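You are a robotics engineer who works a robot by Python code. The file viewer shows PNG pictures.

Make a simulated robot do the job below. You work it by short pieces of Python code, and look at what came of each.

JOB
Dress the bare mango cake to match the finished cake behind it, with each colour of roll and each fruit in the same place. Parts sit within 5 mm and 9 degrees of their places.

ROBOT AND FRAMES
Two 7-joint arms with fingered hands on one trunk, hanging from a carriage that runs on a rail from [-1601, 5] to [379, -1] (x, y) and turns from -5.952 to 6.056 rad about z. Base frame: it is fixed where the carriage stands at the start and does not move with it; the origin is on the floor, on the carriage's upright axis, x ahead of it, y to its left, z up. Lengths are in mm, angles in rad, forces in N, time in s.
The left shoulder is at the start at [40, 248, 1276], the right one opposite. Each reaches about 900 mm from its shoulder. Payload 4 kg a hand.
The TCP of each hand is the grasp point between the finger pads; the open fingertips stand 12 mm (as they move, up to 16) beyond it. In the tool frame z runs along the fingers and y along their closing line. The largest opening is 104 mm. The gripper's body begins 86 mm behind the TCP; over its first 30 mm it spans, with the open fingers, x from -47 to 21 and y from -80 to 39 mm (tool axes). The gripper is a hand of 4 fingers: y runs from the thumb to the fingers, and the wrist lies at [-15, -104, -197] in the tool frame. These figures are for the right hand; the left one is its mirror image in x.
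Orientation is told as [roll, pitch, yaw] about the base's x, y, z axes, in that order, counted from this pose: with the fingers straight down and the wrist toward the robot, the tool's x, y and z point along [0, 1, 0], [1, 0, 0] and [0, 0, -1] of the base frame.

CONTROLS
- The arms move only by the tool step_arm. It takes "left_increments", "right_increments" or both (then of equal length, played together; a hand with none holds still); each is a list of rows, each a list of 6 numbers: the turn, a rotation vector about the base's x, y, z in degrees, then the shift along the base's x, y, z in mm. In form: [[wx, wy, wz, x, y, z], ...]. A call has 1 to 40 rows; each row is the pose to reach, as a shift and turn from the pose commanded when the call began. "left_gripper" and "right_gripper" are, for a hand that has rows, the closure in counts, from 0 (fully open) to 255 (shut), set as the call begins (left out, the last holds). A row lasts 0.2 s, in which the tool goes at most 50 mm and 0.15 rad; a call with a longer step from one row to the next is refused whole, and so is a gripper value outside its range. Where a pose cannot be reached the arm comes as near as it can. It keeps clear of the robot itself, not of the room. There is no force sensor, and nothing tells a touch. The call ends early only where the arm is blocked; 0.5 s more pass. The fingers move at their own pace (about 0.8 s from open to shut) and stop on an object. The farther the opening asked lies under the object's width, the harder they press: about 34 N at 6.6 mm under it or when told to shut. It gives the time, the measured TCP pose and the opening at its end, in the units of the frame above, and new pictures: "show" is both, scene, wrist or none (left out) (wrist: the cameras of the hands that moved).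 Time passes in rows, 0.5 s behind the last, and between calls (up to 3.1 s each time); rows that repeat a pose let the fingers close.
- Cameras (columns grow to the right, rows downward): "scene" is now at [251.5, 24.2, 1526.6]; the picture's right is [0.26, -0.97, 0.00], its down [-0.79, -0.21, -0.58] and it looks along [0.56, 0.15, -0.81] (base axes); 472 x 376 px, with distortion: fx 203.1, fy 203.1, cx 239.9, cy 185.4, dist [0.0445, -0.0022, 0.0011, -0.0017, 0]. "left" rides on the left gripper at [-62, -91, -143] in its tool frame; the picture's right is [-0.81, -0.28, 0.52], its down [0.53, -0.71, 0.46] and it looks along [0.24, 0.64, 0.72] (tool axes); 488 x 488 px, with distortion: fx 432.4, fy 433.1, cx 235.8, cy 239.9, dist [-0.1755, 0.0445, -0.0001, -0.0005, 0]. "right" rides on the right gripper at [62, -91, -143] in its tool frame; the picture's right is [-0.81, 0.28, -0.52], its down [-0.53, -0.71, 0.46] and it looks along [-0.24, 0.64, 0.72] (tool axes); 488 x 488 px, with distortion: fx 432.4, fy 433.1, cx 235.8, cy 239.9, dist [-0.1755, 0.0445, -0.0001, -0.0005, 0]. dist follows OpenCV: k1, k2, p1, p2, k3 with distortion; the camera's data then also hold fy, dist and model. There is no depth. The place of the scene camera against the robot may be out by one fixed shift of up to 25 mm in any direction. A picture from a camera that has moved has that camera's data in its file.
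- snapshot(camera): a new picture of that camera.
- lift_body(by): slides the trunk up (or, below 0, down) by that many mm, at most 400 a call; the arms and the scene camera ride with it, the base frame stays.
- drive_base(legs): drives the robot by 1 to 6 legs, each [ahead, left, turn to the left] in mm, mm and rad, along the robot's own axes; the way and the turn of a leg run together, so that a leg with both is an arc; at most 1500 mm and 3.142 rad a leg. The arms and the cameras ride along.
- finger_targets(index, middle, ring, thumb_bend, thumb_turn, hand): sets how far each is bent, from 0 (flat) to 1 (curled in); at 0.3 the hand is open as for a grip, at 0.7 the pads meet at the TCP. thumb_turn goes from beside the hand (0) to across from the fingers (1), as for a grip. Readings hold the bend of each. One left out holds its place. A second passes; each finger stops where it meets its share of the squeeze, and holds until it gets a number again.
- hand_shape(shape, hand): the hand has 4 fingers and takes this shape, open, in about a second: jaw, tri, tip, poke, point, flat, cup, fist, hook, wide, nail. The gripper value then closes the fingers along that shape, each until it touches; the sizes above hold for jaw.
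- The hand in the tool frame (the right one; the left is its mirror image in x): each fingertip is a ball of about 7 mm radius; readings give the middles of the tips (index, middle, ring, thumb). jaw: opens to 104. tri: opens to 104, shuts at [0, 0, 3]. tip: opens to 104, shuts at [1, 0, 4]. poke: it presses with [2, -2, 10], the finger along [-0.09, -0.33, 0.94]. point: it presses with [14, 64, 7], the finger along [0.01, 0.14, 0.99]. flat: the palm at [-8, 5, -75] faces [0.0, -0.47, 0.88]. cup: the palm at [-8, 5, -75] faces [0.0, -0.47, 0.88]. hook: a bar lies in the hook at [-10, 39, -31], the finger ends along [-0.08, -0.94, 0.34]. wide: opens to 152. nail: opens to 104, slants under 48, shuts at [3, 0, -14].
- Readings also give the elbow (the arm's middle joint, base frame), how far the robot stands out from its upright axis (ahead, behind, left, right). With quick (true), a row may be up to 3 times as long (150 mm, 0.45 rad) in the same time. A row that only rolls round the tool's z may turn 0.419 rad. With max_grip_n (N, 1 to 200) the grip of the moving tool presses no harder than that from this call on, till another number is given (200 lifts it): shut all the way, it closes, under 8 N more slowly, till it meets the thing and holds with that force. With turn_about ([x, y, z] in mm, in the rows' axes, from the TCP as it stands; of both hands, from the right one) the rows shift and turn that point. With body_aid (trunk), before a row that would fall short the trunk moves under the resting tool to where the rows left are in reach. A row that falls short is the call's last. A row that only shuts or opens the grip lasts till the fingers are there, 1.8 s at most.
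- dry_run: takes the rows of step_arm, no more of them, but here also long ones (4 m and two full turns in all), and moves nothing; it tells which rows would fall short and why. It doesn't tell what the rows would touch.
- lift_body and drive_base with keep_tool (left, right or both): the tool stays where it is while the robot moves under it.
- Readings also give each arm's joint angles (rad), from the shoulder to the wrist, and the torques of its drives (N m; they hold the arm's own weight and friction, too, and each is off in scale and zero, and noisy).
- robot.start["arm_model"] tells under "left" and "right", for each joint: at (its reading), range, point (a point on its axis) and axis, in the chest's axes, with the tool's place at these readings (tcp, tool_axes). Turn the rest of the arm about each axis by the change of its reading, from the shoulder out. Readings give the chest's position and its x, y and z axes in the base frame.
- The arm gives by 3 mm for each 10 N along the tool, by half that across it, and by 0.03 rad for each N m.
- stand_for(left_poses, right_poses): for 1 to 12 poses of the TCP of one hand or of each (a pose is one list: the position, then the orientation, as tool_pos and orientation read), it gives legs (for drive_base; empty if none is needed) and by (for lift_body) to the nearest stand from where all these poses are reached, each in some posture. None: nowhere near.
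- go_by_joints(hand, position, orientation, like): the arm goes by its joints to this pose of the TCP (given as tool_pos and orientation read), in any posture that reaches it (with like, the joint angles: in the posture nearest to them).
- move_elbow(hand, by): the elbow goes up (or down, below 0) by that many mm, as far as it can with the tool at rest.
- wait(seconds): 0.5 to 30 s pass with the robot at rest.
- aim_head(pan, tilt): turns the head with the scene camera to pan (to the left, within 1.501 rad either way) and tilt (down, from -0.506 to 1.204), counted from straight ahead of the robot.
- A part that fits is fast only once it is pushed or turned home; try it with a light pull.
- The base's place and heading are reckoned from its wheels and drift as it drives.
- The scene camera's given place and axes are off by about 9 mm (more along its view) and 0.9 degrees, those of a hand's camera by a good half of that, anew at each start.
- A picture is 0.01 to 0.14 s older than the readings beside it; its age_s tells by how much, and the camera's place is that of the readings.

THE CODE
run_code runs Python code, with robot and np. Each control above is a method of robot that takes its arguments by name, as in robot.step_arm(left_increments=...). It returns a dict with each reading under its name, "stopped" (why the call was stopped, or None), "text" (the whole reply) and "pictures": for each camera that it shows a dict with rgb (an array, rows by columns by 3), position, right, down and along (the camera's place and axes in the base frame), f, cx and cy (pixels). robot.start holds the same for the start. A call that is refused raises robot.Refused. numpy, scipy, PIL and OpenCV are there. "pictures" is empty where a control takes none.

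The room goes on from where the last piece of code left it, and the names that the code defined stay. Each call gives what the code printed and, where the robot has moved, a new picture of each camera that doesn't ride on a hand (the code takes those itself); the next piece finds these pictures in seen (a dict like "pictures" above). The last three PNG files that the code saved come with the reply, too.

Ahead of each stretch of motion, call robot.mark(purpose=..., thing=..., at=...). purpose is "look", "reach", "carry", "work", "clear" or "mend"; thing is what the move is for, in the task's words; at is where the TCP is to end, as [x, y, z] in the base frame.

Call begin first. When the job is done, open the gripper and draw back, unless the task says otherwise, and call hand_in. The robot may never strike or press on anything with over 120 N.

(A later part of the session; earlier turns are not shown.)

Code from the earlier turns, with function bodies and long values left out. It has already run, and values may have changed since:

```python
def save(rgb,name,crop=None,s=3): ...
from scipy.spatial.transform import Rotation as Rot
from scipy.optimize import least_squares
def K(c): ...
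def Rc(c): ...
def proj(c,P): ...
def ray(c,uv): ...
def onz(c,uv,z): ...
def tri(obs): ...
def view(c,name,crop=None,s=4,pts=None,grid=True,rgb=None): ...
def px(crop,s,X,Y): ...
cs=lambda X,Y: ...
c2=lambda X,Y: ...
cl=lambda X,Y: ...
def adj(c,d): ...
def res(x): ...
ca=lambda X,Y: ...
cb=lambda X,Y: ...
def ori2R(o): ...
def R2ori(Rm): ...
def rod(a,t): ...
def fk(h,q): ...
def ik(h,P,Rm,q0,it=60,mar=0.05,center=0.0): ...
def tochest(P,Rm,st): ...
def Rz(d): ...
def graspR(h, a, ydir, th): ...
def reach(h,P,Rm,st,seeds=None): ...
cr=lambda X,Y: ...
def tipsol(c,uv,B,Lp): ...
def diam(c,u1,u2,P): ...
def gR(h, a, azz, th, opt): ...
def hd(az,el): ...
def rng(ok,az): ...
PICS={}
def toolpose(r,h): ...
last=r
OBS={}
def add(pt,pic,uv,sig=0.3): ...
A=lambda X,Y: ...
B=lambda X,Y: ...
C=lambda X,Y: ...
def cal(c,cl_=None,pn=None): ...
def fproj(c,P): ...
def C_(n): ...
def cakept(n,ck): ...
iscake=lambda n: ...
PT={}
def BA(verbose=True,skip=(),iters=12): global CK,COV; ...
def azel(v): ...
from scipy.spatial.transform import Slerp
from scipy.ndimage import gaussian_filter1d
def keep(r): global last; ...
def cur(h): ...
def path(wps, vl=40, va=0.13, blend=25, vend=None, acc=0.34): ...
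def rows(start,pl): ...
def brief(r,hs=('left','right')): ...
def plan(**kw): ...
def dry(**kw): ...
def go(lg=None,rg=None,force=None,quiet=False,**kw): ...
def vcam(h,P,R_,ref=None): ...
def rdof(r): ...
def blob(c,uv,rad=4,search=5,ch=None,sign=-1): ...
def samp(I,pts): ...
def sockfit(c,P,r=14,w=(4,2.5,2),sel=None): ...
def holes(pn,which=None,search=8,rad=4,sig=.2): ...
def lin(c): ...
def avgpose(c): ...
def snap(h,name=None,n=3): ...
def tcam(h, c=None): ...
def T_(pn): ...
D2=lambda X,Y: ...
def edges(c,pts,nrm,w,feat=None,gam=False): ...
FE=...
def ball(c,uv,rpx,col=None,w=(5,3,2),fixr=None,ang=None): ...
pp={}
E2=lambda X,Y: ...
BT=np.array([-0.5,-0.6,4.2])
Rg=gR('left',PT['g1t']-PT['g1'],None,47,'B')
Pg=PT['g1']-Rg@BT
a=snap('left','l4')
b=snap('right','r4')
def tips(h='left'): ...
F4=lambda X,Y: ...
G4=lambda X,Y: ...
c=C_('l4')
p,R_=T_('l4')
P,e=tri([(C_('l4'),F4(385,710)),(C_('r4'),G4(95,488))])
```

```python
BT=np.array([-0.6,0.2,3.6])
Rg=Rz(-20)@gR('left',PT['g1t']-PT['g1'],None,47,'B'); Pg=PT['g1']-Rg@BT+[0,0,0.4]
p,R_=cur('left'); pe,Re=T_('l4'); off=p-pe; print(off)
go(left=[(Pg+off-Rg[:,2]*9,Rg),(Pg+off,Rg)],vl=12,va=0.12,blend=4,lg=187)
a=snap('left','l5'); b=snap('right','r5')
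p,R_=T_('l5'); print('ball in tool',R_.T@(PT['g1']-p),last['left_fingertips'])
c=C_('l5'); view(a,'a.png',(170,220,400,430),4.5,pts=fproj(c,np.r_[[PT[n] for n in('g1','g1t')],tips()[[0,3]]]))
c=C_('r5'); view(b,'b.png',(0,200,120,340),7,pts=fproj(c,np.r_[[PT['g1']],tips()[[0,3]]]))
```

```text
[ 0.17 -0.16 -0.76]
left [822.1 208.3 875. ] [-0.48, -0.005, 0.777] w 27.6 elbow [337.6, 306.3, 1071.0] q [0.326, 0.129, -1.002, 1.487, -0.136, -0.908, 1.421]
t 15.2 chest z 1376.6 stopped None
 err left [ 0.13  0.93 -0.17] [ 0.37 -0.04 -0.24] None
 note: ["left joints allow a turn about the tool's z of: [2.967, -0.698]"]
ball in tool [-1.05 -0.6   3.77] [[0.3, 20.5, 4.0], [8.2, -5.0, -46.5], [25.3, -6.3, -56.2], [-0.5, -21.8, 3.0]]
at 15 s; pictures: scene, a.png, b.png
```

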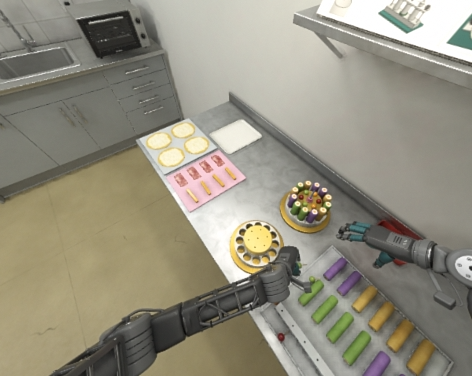

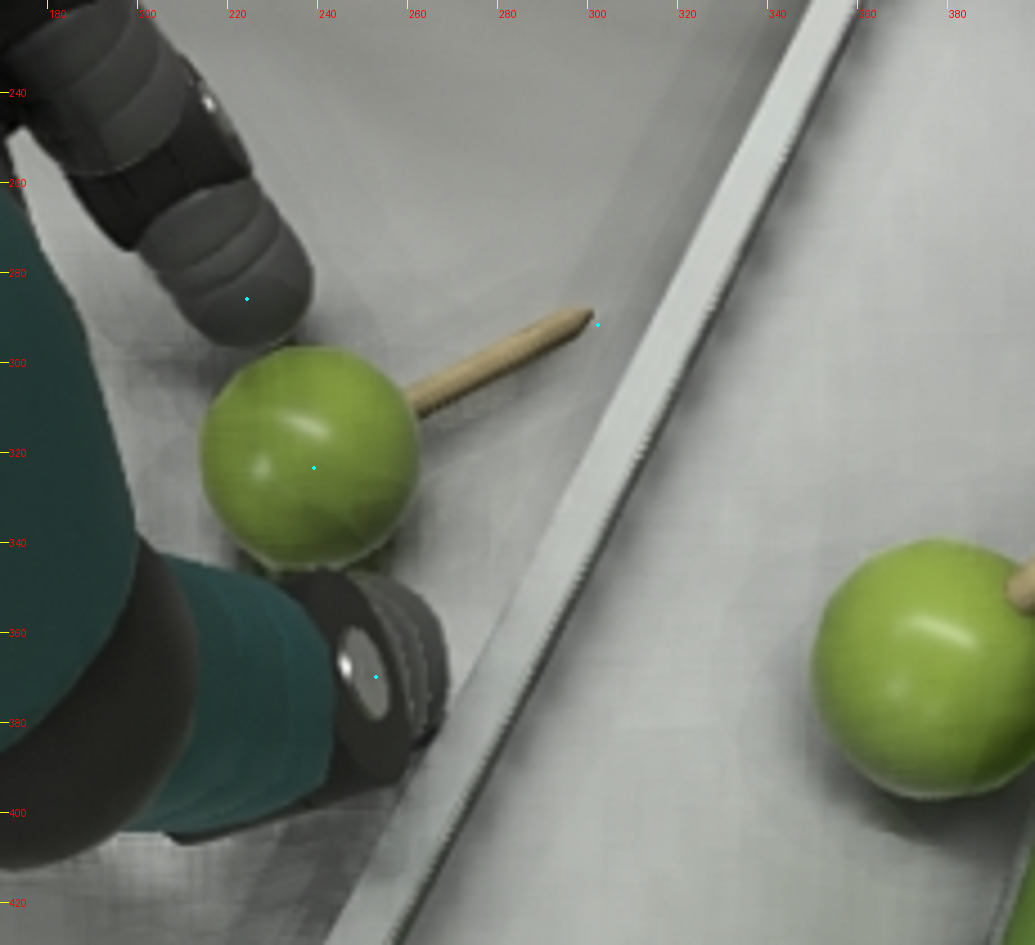

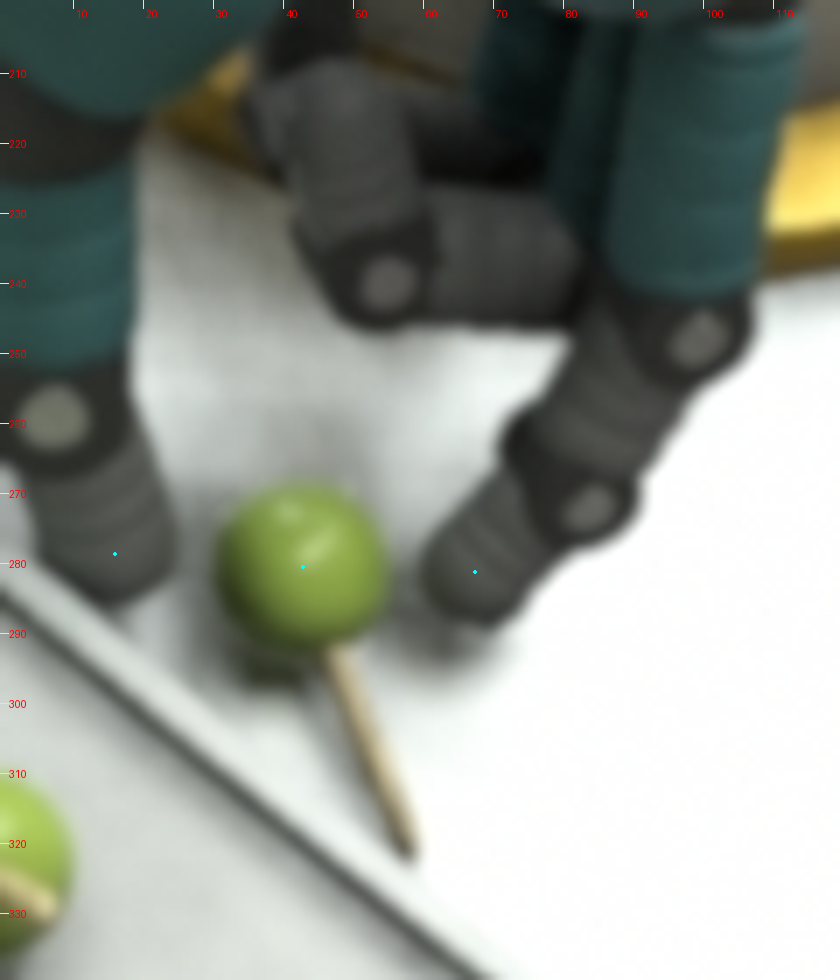

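```python
for pn,n in (('l5','g1'),('l5','g2'),('r5','g1')):
    c=C_(pn); D=np.linalg.norm(PT[n]-c['position']); u,al,E=ball(c,fproj(c,PT[n])[0],10/D,n[0],w=(4,2)); print(pn,n,u,2*np.sin(al)*D,len(E)); add(n,pn,u,.3)
add('g1t','l5',F4(594,314),.5); holes('r5'); BA(1)
def grip(h,val,force=None,n=1):
    a={h+'_increments':[[0]*6]*n,h+'_gripper':int(val)}
    if force: a['max_grip_n']=force
    keep(robot.step_arm(**a)); print('t',last['t'],'w',last[h+'_width'],last[h+'_fingertips'],last[h+'_tool_pos'],last['stopped'])
grip('left',255,6)
a=snap('left','l6'); b=snap('right','r6')
c=C_('l6'); view(a,'a.png',(170,220,400,430),4.5,pts=fproj(c,np.r_[[PT[n] for n in('g1','g1t')],tips()[[0,3]]]))
c=C_('r6'); view(b,'b.png',(0,200,120,340),7,pts=fproj(c,np.r_[[PT['g1']],tips()[[0,3]]]))
```

```text
l5 g1 [238.03 320.28] 19.748396458192822 87
l5 g2 [378.34 367.57] 19.870288420914168 78
r5 g1 [ 42.82 280.57] 18.923385400689845 90
left [ 1.22  0.01  2.67  0.15 -0.11 -0.27] sd [0.87 1.73 1.4  0.1  0.1  0.11]
right [ 2.83  1.03 -4.03  0.04 -0.12  0.29] sd [1.53 1.21 1.18 0.11 0.12 0.1 ]
cake [749.76 353.17  32.48 945.22  33.73 907.53  65.56] sd [0.99 0.97 0.15 2.25 0.11 2.33 0.22] chi2 142 dof 385 stand [ 2.79  0.23 -0.02]
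l4 n 3 rms 0.21 pn [ 0.06  0.14  0.01  0.02 -0.01 -0.01] []
l5 n 3 rms 0.18 pn [-0.35 -0.4  -0.18 -0.03  0.02  0.01] []
r4 n 9 rms 0.07 pn [-0.05  0.05  0.03  0.01  0.01 -0.02] []
r5 n 8 rms 0.09 pn [-0.01 -0.04  0.1   0.01  0.02 -0.02] []
t 16.5 w 14.3 [[-1.0, 12.6, 4.4], [7.8, -3.4, -50.9], [25.2, -6.6, -60.1], [0.0, -17.2, 2.9]] [821.4, 207.5, 874.2] None
at 17 s; pictures: scene, a.png, b.png
```

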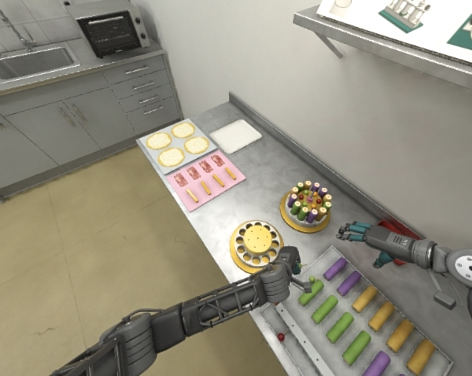

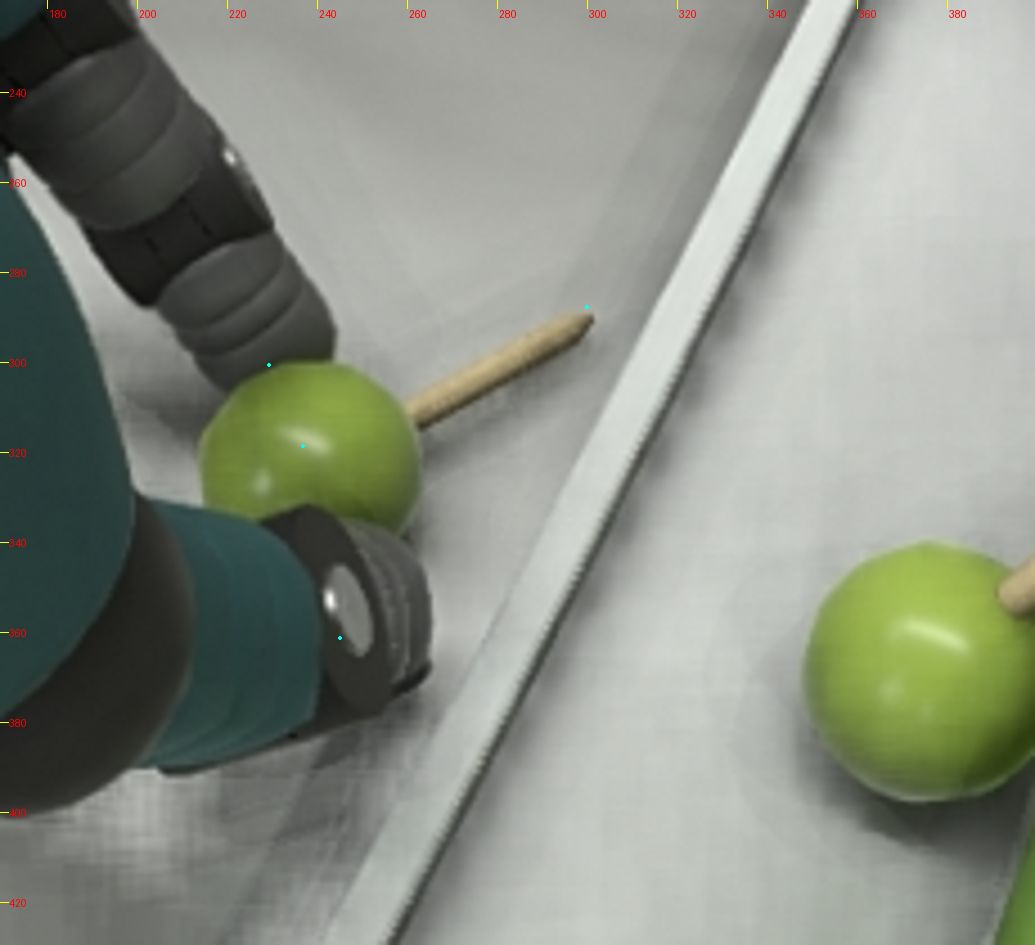

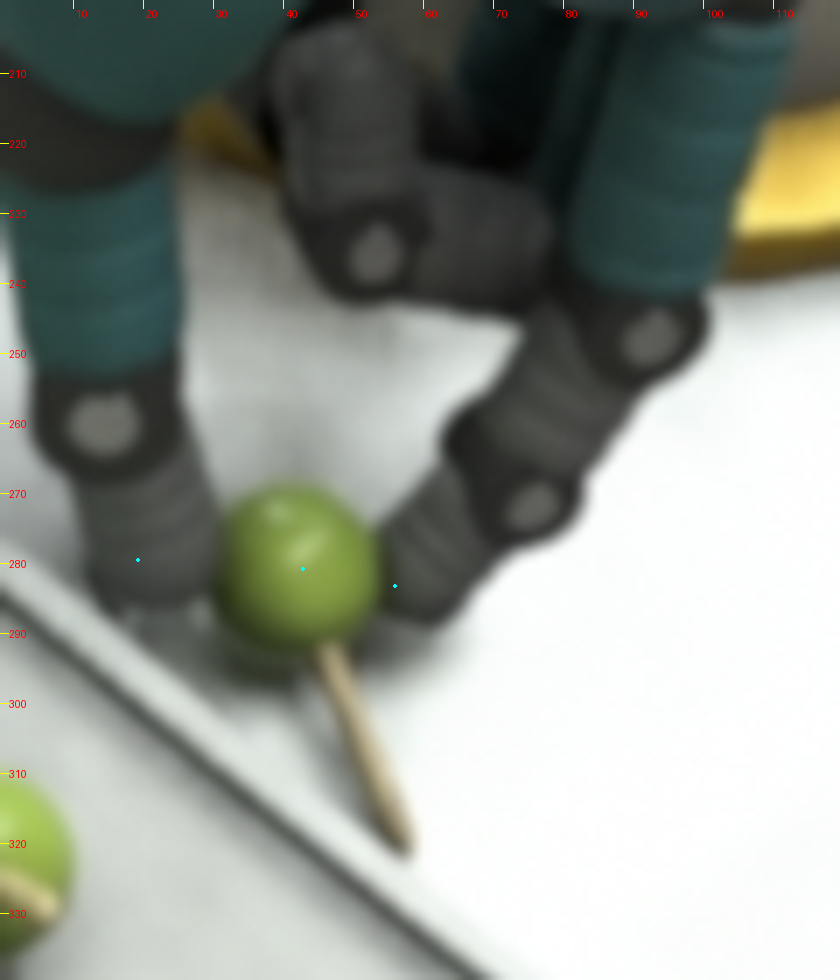

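```python
def stick(c,uB,uT,r0,wid,search=6,ext=10,t0=None):
    # centre line and end of a thin stick that starts r0 px from uB and ends near uT; wid = width in px
    uB=np.array(uB,float);uT=np.array(uT,float); I=np.asarray(c['rgb'],float)/255
    p0=uB.copy(); d=(uT-uB); Ln=np.linalg.norm(d); d/=Ln
    for sr in (search,2):
        n=np.array([-d[1],d[0]]); ts=np.arange(r0+2,Ln-wid*1.3,1.); s=np.arange(-sr-wid-2,sr+wid+2.01,0.25); k=int(round((wid/2+1.5)*4)); 
        S=samp(I,p0+ts[:,None,None]*d+s[None,:,None]*n); Sm=gaussian_filter1d(S,wid*4/3.5,axis=1)
        a=np.linalg.norm(Sm[:,k:-k]-S[:,2*k:],axis=2); b=np.linalg.norm(Sm[:,k:-k]-S[:,:-2*k],axis=2); G=np.minimum(a,b)*(np.abs(s[k:-k])<=sr)
        j=G.argmax(1)+k; offs=[]
        E=np.linalg.norm(gaussian_filter1d(S,2,axis=1,order=1),axis=2); hw=int(round(wid*2))
        for i,jj in enumerate(j):
            lo=np.arange(max(0,jj-hw-6),jj-hw+7); hi=np.arange(jj+hw-6,min(len(s),jj+hw+7))
            offs.append((s[lo[E[i,lo].argmax()]]+s[hi[E[i,hi].argmax()]])/2)
        offs=np.array(offs); tm=ts.mean()
        f=least_squares(lambda x:x[0]+x[1]*(ts-tm)-offs,[np.median(offs),0],loss='cauchy',f_scale=0.3)
        pts=p0+ts[:,None]*d+offs[:,None]*n; pm=p0+tm*d+f.x[0]*n; d=d+f.x[1]*n; d/=np.linalg.norm(d); p0=pm-tm*d
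    n=np.array([-d[1],d[0]]); ts=np.arange(Ln-ext-wid,Ln+ext,0.25); q=p0+ts[:,None]*d; o=wid/2+1.5
    cen=samp(I,q); con=np.minimum(np.linalg.norm(cen-samp(I,q+o*n),axis=1),np.linalg.norm(cen-samp(I,q-o*n),axis=1)); ref=np.median(con[:int(wid*4)+4])
    below=np.where(con<0.45*ref)[0]; below=below[below>wid*2]; te=ts[below[0]] if len(below) else Ln
    return p0+te*d,pts
def pickpose(obs_,B0,T0,Lp=35.3,prior=None):
    # obs_: list of (cam,uB or None,uT or None,sigma)
    def f(x):
        r=[]
        for c,ub,ut,s in obs_:
            if ub is not None: r+=list((fproj(c,x[:3])[0]-ub)/s)
            if ut is not None: r+=list((fproj(c,x[3:])[0]-ut)/s)
        r.append((np.linalg.norm(x[3:]-x[:3])-Lp)/0.4); r+=list((x-np.r_[B0,T0])/(prior or 10))
        return r
    s=least_squares(f,np.r_[B0,T0]); return s.x[:3],s.x[3:],s.fun[:-6]
def seefruit(c,B,T,col,ang=None,search=6):
    D=np.linalg.norm(B-c['position']); ub,al,E=ball(c,fproj(c,B)[0],10/D,col,w=(5,3,2),ang=ang)
    ut,pts=stick(c,ub,fproj(c,T)[0]+ub-fproj(c,B)[0],al*c['f'],3*c['f']/D,search=search,ext=max(4,search))
    return ub,ut,2*np.sin(al)*D,list(E[::2])+list(pts[::3])+[ub,ut]
OWN={'left':[(150,245),(-75,15)],'right':[(165,255),(-65,30)]}
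cL,cR=C_('l6'),C_('r6')
# l6 shows the same rim position as l5, so use l5's pose
cL=dict(C_('l5'),rgb=PICS['l6']['rgb']); cL.pop('lin',None)
ub,ut,D,p1=seefruit(cL,PT['g1'],PT['g1t'],'g',OWN['left']); ub2,ut2,D2_,p2=seefruit(cR,PT['g1'],PT['g1t'],'g',[(-150,-30),(40,130)],3)
B_,T_w,e=pickpose([(cL,ub,ut,.3),(cR,ub2,ut2,.4)],PT['g1'],PT['g1t']); print(D,D2_,B_,T_w,e)
p,R_=T_('l5'); Bt=R_.T@(B_-p); Tt=R_.T@(T_w-p); at=(Tt-Bt)/np.linalg.norm(Tt-Bt); print(Bt,Tt,at)
view(cL,'a.png',(190,260,330,370),7,pts=p1); view(cR,'b.png',(10,250,90,335),9,pts=p2)
def placeR(at,az):
    at=np.array(at)/np.linalg.norm(at); t=np.array([0,0,1.])-at*at[2]; t/=np.linalg.norm(t); a=np.array([0,0,-1.]); w=Rz(az)@[1,0,0]
    return np.c_[a,w,np.cross(a,w)]@np.c_[at,t,np.cross(at,t)].T
ST=lambda:(368.6,0.652,last['chest position'][2])
for az in (30,45,62,80,100):
    Rp=placeR(at,az); Pp=PT['k3']+[0,0,12]-Rp@Tt; c=vcam('left',Pp,Rp,'l5'); o=reach('left',Pp,Rp,ST(),[last['left_joint angles']])
    print(az,R2ori(Rp),Pp,azel(PT['k3']-c['position']),None if o is None else o[0],fproj(c,[PT['k3'],PT['c']]).ravel())
```

```text
19.635360154530517 18.677467685621508 [822.85 204.88 874.73] [853.07 191.26 867.54] [-0.29  0.21  0.5   0.39 -0.65 -1.85  2.18  1.53 -3.46]
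[-2.49 -1.29  1.88] [-26.52  10.68  22.6 ] [-0.71  0.35  0.61]
30 [ 0.86  0.36 -1.34] [722.03 332.86 993.59] [-11.3, -37.1, 202.3] [ 1.41  0.77 -2.03  2.03  0.52 -0.46 -0.56] [316.95 278.43 314.43 333.1 ]
45 [ 0.86  0.36 -1.08] [722.58 333.12 993.59] [3.7, -37.1, 202.3] [ 1.14  0.75 -1.76  2.06  0.36 -0.78 -0.39] [316.95 278.43 302.36 322.92]
62 [ 0.86  0.36 -0.78] [723.09 333.58 993.59] [20.7, -37.1, 202.3] [ 1.    0.65 -1.62  2.04  0.22 -1.09 -0.18] [316.95 278.43 290.28 308.6 ]
80 [ 0.86  0.36 -0.47] [723.46 334.2  993.59] [38.7, -37.1, 202.3] [ 0.92  0.51 -1.55  1.97  0.15 -1.39  0.01] [316.95 278.43 279.99 291.26]
100 [ 0.86  0.36 -0.12] [723.62 334.99 993.59] [58.7, -37.1, 202.3] [ 0.88  0.35 -1.49  1.83  0.12 -1.65  0.2 ] [316.95 278.43 272.3  270.76]
at 17 s; pictures: a.png, b.png
```

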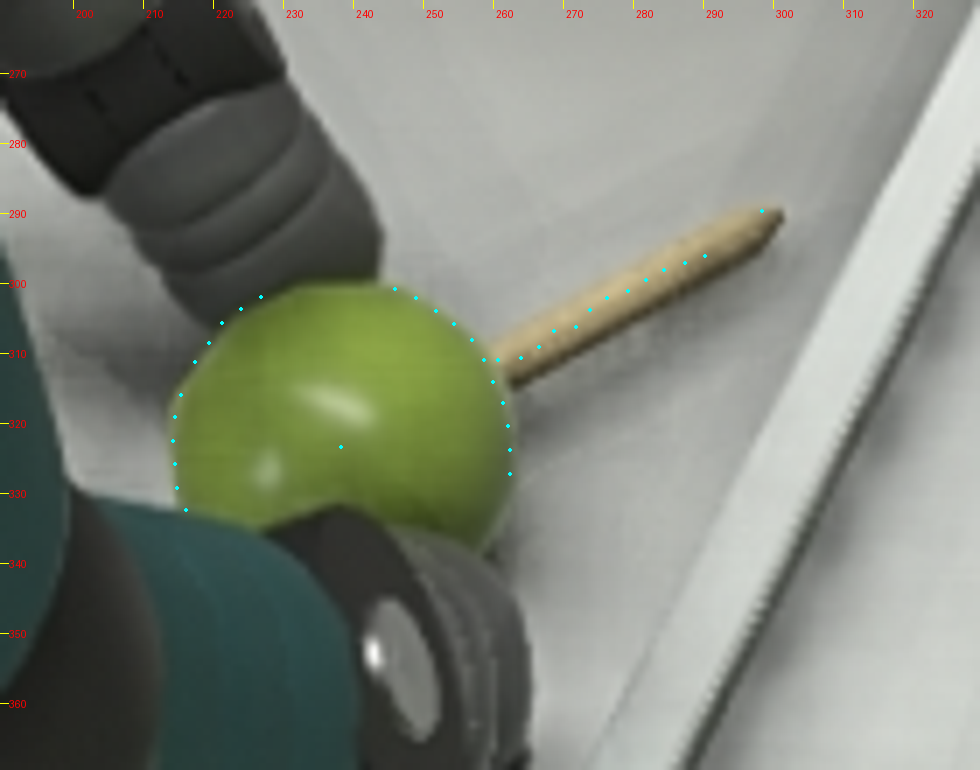

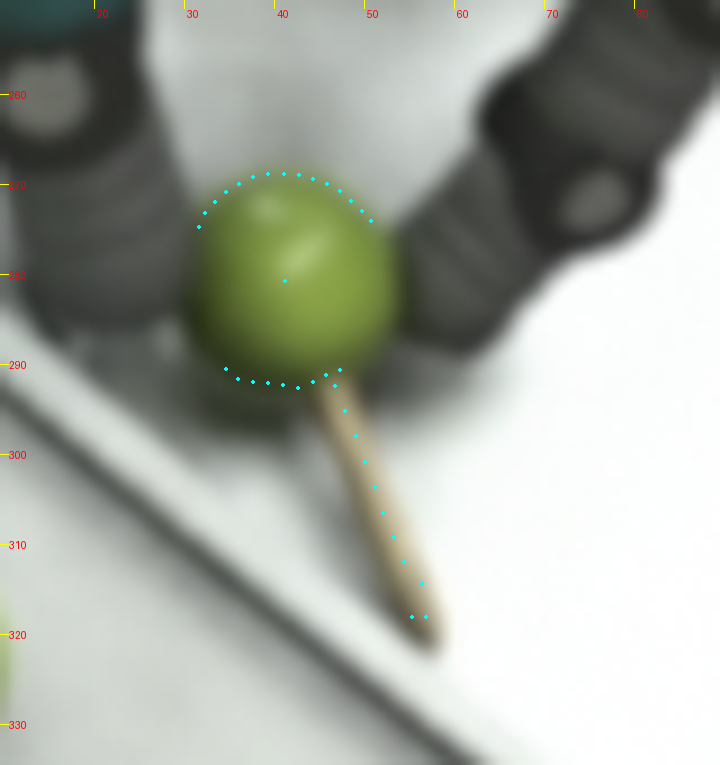

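```python
p,R_=T_('l5'); Bt=R_.T@(PT['g1']+[-0.9,-0.9,0]-p); Tt=R_.T@(PT['g1t']-p); at=(Tt-Bt)/np.linalg.norm(Tt-Bt); print(Bt,Tt,at)
Rp=placeR(at,62); Pp=PT['k1']+[0,0,14]-Rp@Tt
p,R_=cur('left'); mid=lambda Ra,Rb,t:Slerp([0,1],Rot.from_matrix([Ra,Rb]))(t).as_matrix()
wp=[(p+[-3,3,35],R_),(np.array([795,255,1000.]),mid(R_,Rp,0.35)),(Pp+[4,-12,22],mid(R_,Rp,0.92)),(Pp,Rp)]
r=dry(left=wp,vl=32,acc=0.25)
if 'every row' in r['text']:
    robot.mark(purpose='carry',thing='green fruit',at=[float(v) for v in Pp-[0,0,35]])
    go(left=wp,vl=32,acc=0.25)
    a=snap('left','l7'); b=snap('right','r7')
    p,R_=T_('l7'); Bw=p+R_@Bt; Tw=p+R_@Tt; HN=['c']+['k%d'%i for i in range(6)]
    c=C_('l7'); view(a,'a.png',(190,200,420,430),4.5,pts=fproj(c,[Bw,Tw]+[PT[n] for n in HN]))
    c=C_('r7'); view(b,'b.png',(50,30,180,150),8,pts=fproj(c,[Bw,Tw]+[PT[n] for n in HN]))
```

```text
[-2.67 -0.96  2.44] [-27.05  12.23  25.91] [-0.67  0.36  0.65]
22 rows: every row is in reach
left fingertips at the last pose, as now bent (base frame): [[760.0, 379.0, 992.0], [736.0, 356.0, 1040.0], [742.0, 357.0, 1058.0], [741.0, 399.0, 1004.0]]
left [752.1 385.7 999.7] [0.8, 0.374, -0.825] w 14.6 elbow [324.4, 506.1, 1233.9] q [1.019, 0.682, -1.517, 1.92, 0.443, -0.974, -0.396]
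t 21.4 chest z 1375.9 stopped None
 err left [2.23 0.39 1.14] [-0.05  0.28  0.08] None
 note: ["left joints allow a turn about the tool's z of: [3.491, -2.967]"]
at 21 s; pictures: scene, a.png, b.png
```

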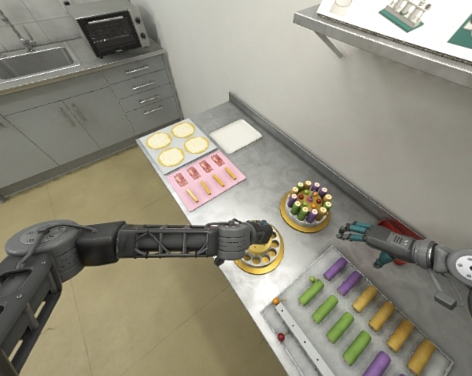

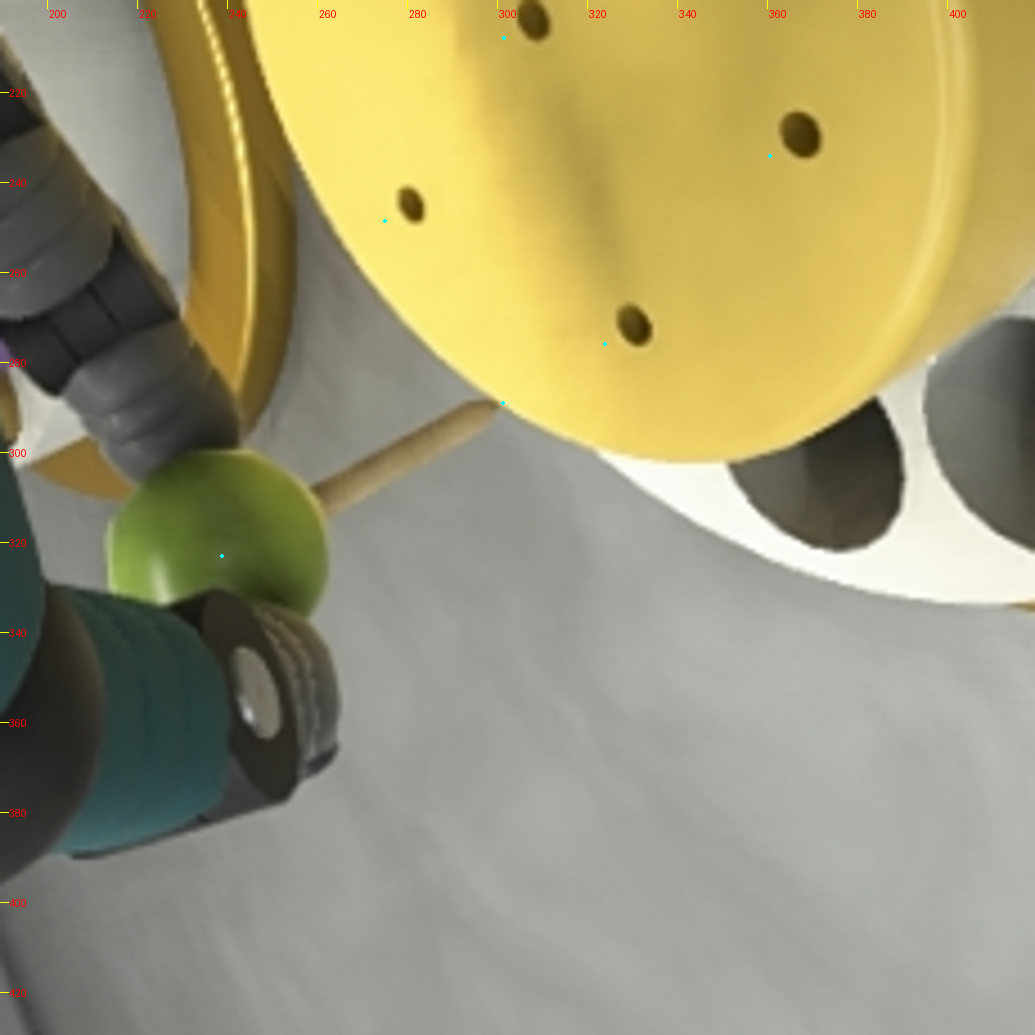

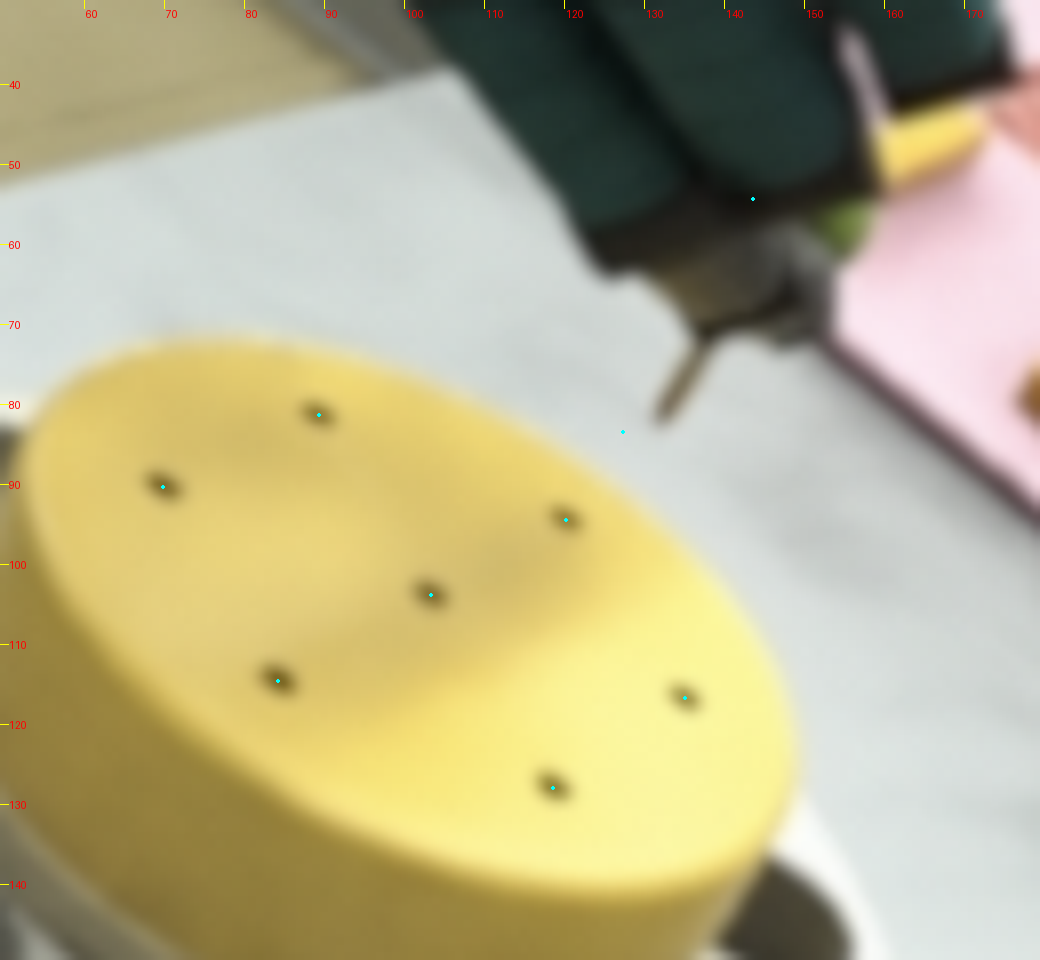

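```python
pl=holes('l7',search=14,rad=8,sig=.25); pr=holes('r7'); print(len(pl))
BA(1)
view(PICS['l7'],'a.png',None,2.2,pts=pl)
H7=lambda X,Y:px((190,200),4.5,X,Y); J7=lambda X,Y:px((50,30),8,X,Y)
Tw,e=tri([(C_('l7'),H7(501,403)),(C_('r7'),J7(659,426))]); print(Tw-PT['k1'],e)
p,R_=T_('l7'); print('tip in tool',R_.T@(Tw-p))
p5,R5=T_('l5'); print('before',R5.T@(PT['g1t']-p5),R5.T@(PT['g1']-p5))
view(PICS['l7'],'b.png',(280,275,320,305),24)
view(PICS['r7'],'c.png',(115,60,155,100),24)
```

```text
7
left [ 0.88  1.8   3.43  0.17 -0.13 -0.26] sd [0.48 0.53 0.97 0.09 0.08 0.1 ]
right [ 1.35  2.09 -3.45  0.06 -0.1   0.29] sd [0.83 0.85 1.01 0.1  0.11 0.09]
cake [749.01 353.77  32.51 942.88  33.8  905.09  65.75] sd [0.6  0.44 0.12 0.81 0.08 0.84 0.16] chi2 150 dof 413 stand [ 1.58 -1.14 -0.01]
l7 n 7 rms 0.09 pn [-0.2  -0.09  0.4   0.   -0.01 -0.03] []
r7 n 7 rms 0.13 pn [ 0.03 -0.14 -0.08  0.01  0.   -0.01] []
[ 3.94  1.87 17.68] [array([-0.66,  0.81]), array([-0.43,  0.21])]
tip in tool [-24.77  12.33  28.26]
before [-25.46  12.05  27.79] [-0.95  0.12  4.28]
at 21 s; pictures: a.png, b.png, c.png
```

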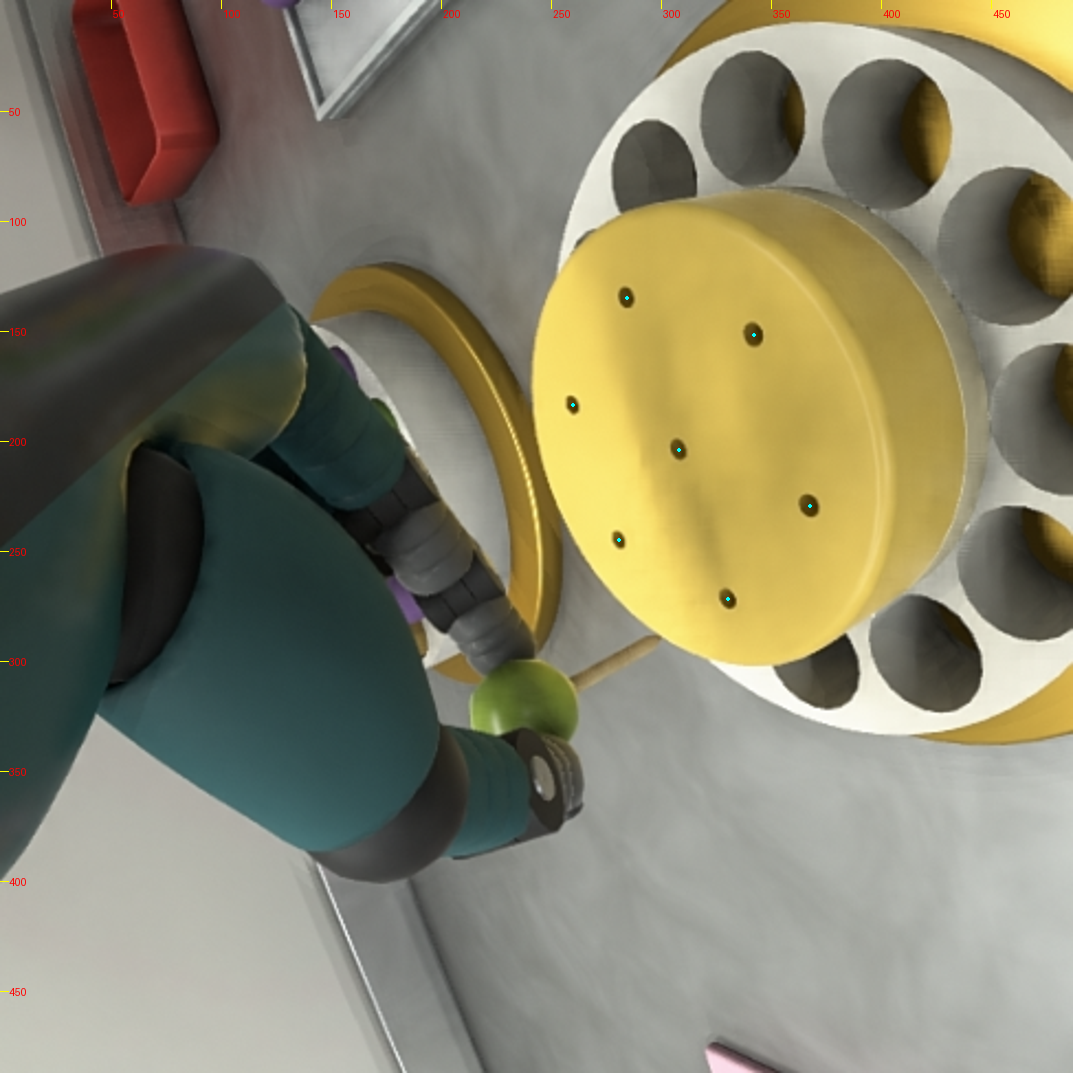

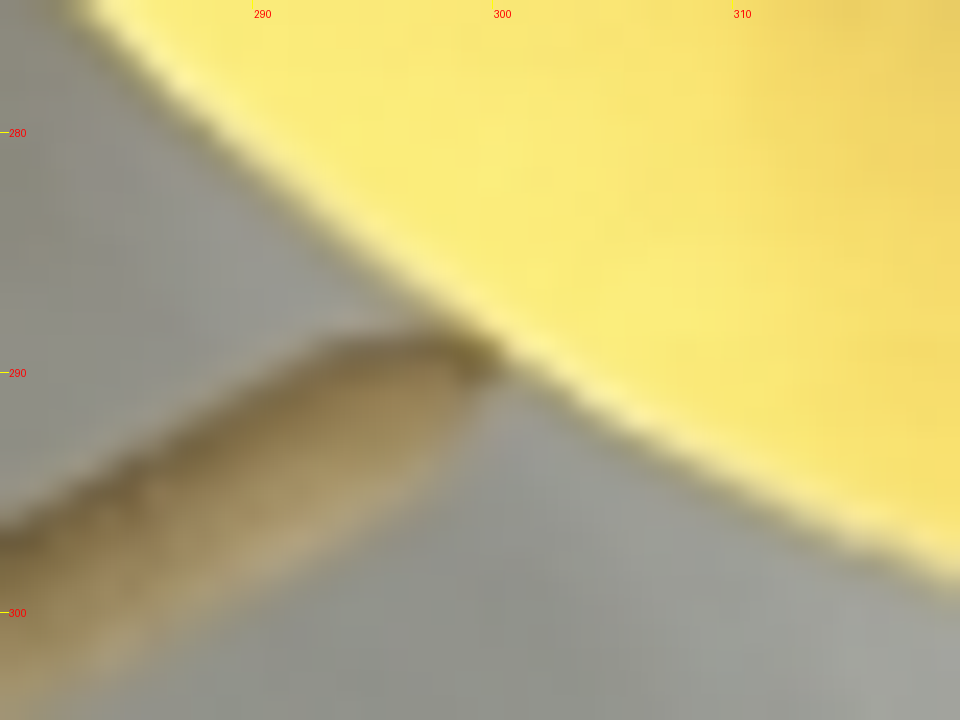

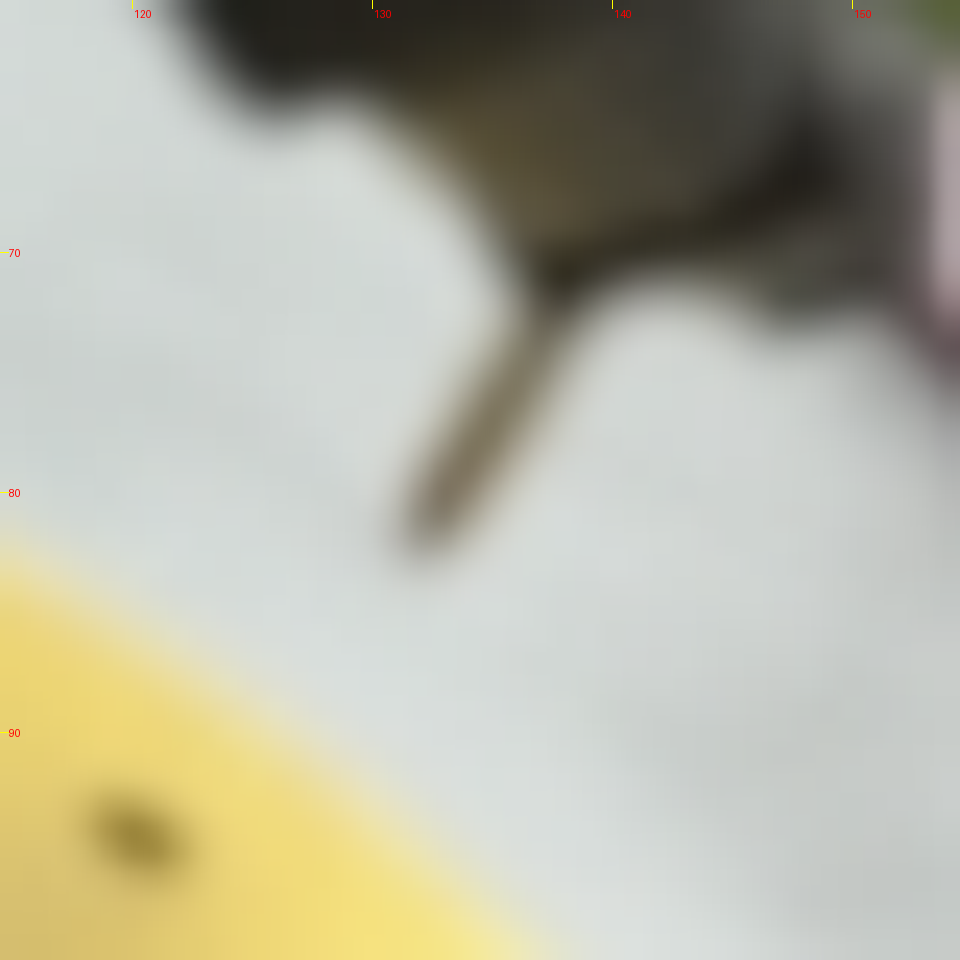

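```python
def twoview(own,ob,uo,ub,s2=1.0):
    P,e=tri([(C_(own),uo),(C_(ob),ub)])
    f=lambda x:np.r_[(fproj(C_(own),x)[0]-uo)/0.5,(fproj(C_(ob),x)[0]-ub)/(0.5*s2)]
    s=least_squares(f,P); return s.x,s.fun*0.5
def align(a,to=(0,0,-1.)):
    a=np.array(a)/np.linalg.norm(a); v=np.cross(a,to); n=np.linalg.norm(v); return rod(v/n,np.arcsin(n)) if n>1e-9 else np.eye(3)
def shiftpose(h,pn,Tw,target,dR=np.eye(3)):
    # pose (in reading terms) that brings world point Tw (riding on the tool) to target, after turning by dR
    p,R_=cur(h); pe,Re=T_(pn); return p+(target-dR@(Tw-pe)-pe),dR@R_
Tw,e=twoview('l7','r7',(300.5,289.0),(131.4,83.5)); print(Tw-PT['k1'],e)
c=C_('l7'); p,R_=T_('l7'); ub,al,E=ball(c,H7(218,556),24,'g',ang=OWN['left']); d=ray(c,ub)[0]
Bw=c['position']+d*np.linalg.norm(np.array([-1.3,-1,4.2])-tcam('left')['position']); print(ub,9.87/np.sin(al),np.linalg.norm(Bw-c['position']),azel(Tw-Bw),R_.T@(Bw-p))
dR=align(Tw-Bw); Bt=R_.T@(Bw-p); Tt=R_.T@(Tw-p)
P1,R1=shiftpose('left','l7',Tw,PT['k1']+[0,0,2.2],dR)
go(left=[(P1,R1)],vl=10)
def look(k,h='left',tgt=None,Bt=None,Tt=None,zo=7,zb=16,ho=(60,45),hb=(30,28)):
    o='right' if h=='left' else 'left'; n1=h[0]+str(k); n2=o[0]+str(k); snap(h,n1); snap(o,n2)
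    return n1,n2
look(8)
p,R_=T_('l8'); Tw=p+R_@Tt; print(Tw-PT['k1'])
u=fproj(C_('l8'),Tw)[0]; view(PICS['l8'],'a.png',(270,265,330,310),16,pts=fproj(C_('l8'),[Tw,PT['k1']]))
view(PICS['r8'],'b.png',(100,70,140,110),24,pts=fproj(C_('r8'),[Tw,PT['k1']]))
```

```text
[ 4.18  1.67 17.17] [-0.03  0.03 -0.08  0.04]
[238.11 323.61] 179.04689604729572 179.27495434080222 [-1.6, -88.9, 37.3] [-0.59 -1.31  4.1 ]
left [748.7 383.7 984.3] [0.789, 0.382, -0.829] w 14.6 elbow [323.2, 501.0, 1228.7] q [1.0, 0.672, -1.525, 1.902, 0.428, -0.963, -0.393]
t 22.6 chest z 1375.9 stopped None
 err left [-0.01 -0.31 -0.44] [-0.09 -0.39  0.  ] None
 note: ["left joints allow a turn about the tool's z of: [3.491, -2.967]"]
[ 0.66 -1.16  2.02]
at 23 s; pictures: scene, a.png, b.png
```

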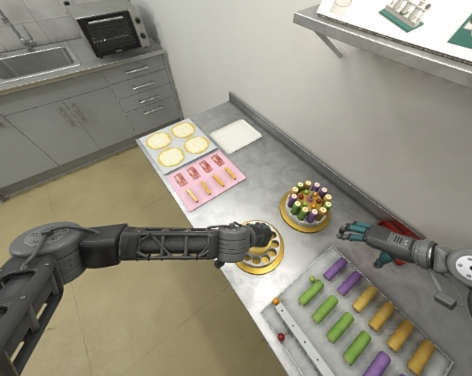

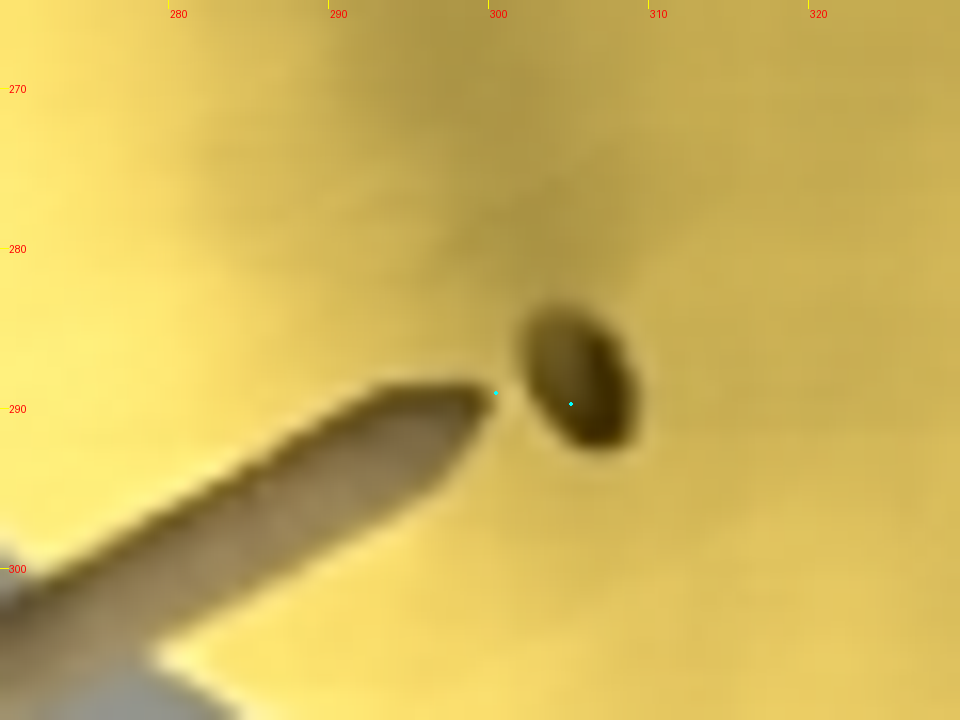

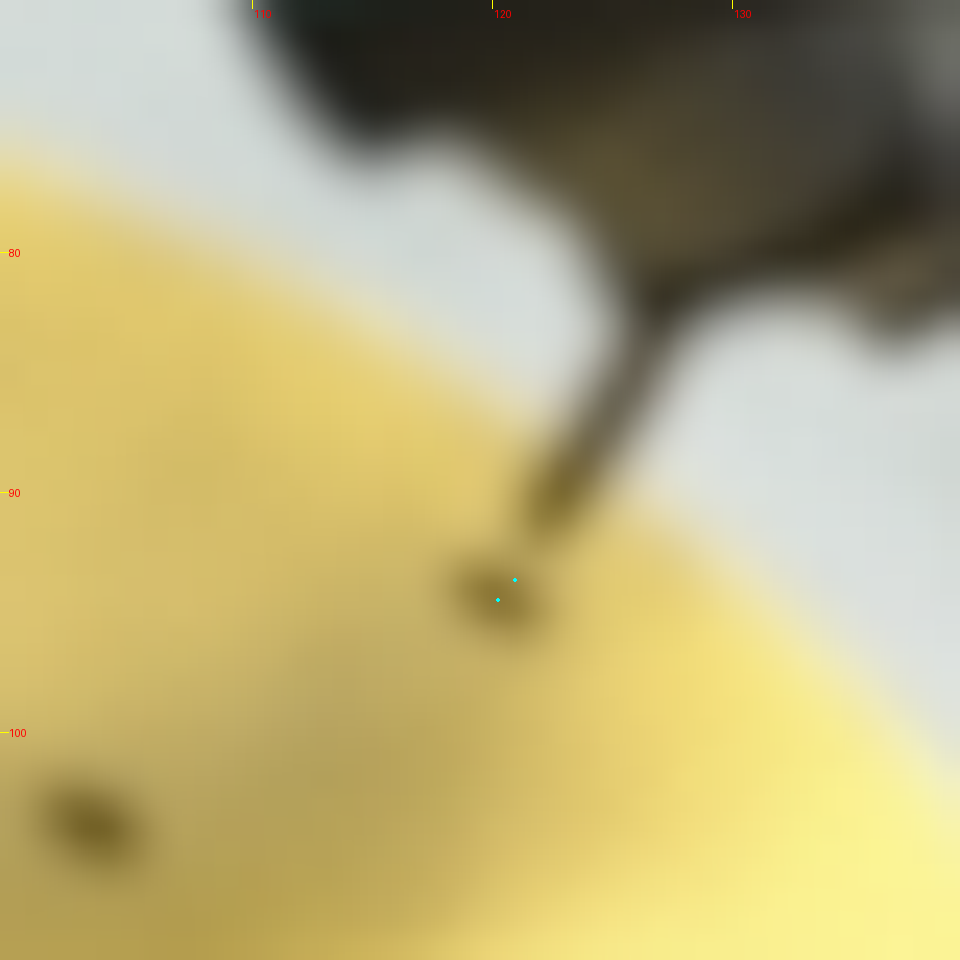

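```python
holes('l8',search=5,rad=8,sig=.25,which=['c','k0','k2','k3','k4','k5']); holes('r8',search=2,which=['c','k0','k2','k3','k4','k5']); add('k1','l8',(305.6,288.0),.3); BA(1)
Tw,e=twoview('l8','r8',(300.4,289.3),(121.5,92.9)); d=Tw-PT['k1']; print(d,e)
p,R_=cur('left')
def raw(h,deltas,g=None,force=None,rot=None):
    a={h+'_increments':[[0,0,0]+[float(x) for x in dl] for dl in deltas]}
    if g is not None: a[h+'_gripper']=int(g)
    if force: a['max_grip_n']=force
    p0=cur(h)[0]; keep(robot.step_arm(**a)); print('t',last['t'],'moved',cur(h)[0]-p0,'w',last[h+'_width'],last['stopped'])
robot.mark(purpose='carry',thing='green fruit',at=[float(v) for v in p-[d[0],d[1],d[2]+22]])
raw('left',[[-d[0],-d[1],-z] for z in (0,0.7,2,4,7,10.5,d[2]+12)])
look(9)
p,R_=T_('l9'); print(p+R_@Tt-PT['k1'])
view(PICS['l9'],'a.png',(200,250,330,360),8,pts=fproj(C_('l9'),[p+R_@Bt,PT['k1']]))
view(PICS['r9'],'b.png',(90,50,160,120),13,pts=fproj(C_('r9'),[p+R_@Bt,PT['k1']]))
```

```text
left [ 0.92  2.03  3.39  0.18 -0.13 -0.26] sd [0.43 0.47 0.94 0.09 0.07 0.09]
right [ 1.11  2.43 -3.43  0.07 -0.08  0.31] sd [0.78 0.82 1.   0.09 0.1  0.09]
cake [749.01 353.75  32.5  942.6   33.79 904.8   65.77] sd [0.57 0.38 0.11 0.75 0.08 0.77 0.16] chi2 158 dof 439 stand [ 1.53 -1.21 -0.01]
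l7 n 7 rms 0.08 pn [-0.17 -0.28  0.15 -0.01 -0.   -0.04] []
l8 n 7 rms 0.12 pn [-0.18  0.16  0.43  0.   -0.01  0.01] []
r7 n 7 rms 0.12 pn [ 0.01 -0.11 -0.09  0.01  0.   -0.01] []
r8 n 6 rms 0.17 pn [ 0.05 -0.14 -0.04  0.    0.    0.  ] []
[ 0.61 -0.6   2.76] [ 0.01 -0.01  0.02 -0.01]
t 24.4 moved [ -1.5   0.8 -14.4] w 14.6 None
[ -0.11   0.25 -12.22]
at 24 s; pictures: scene, a.png, b.png
```

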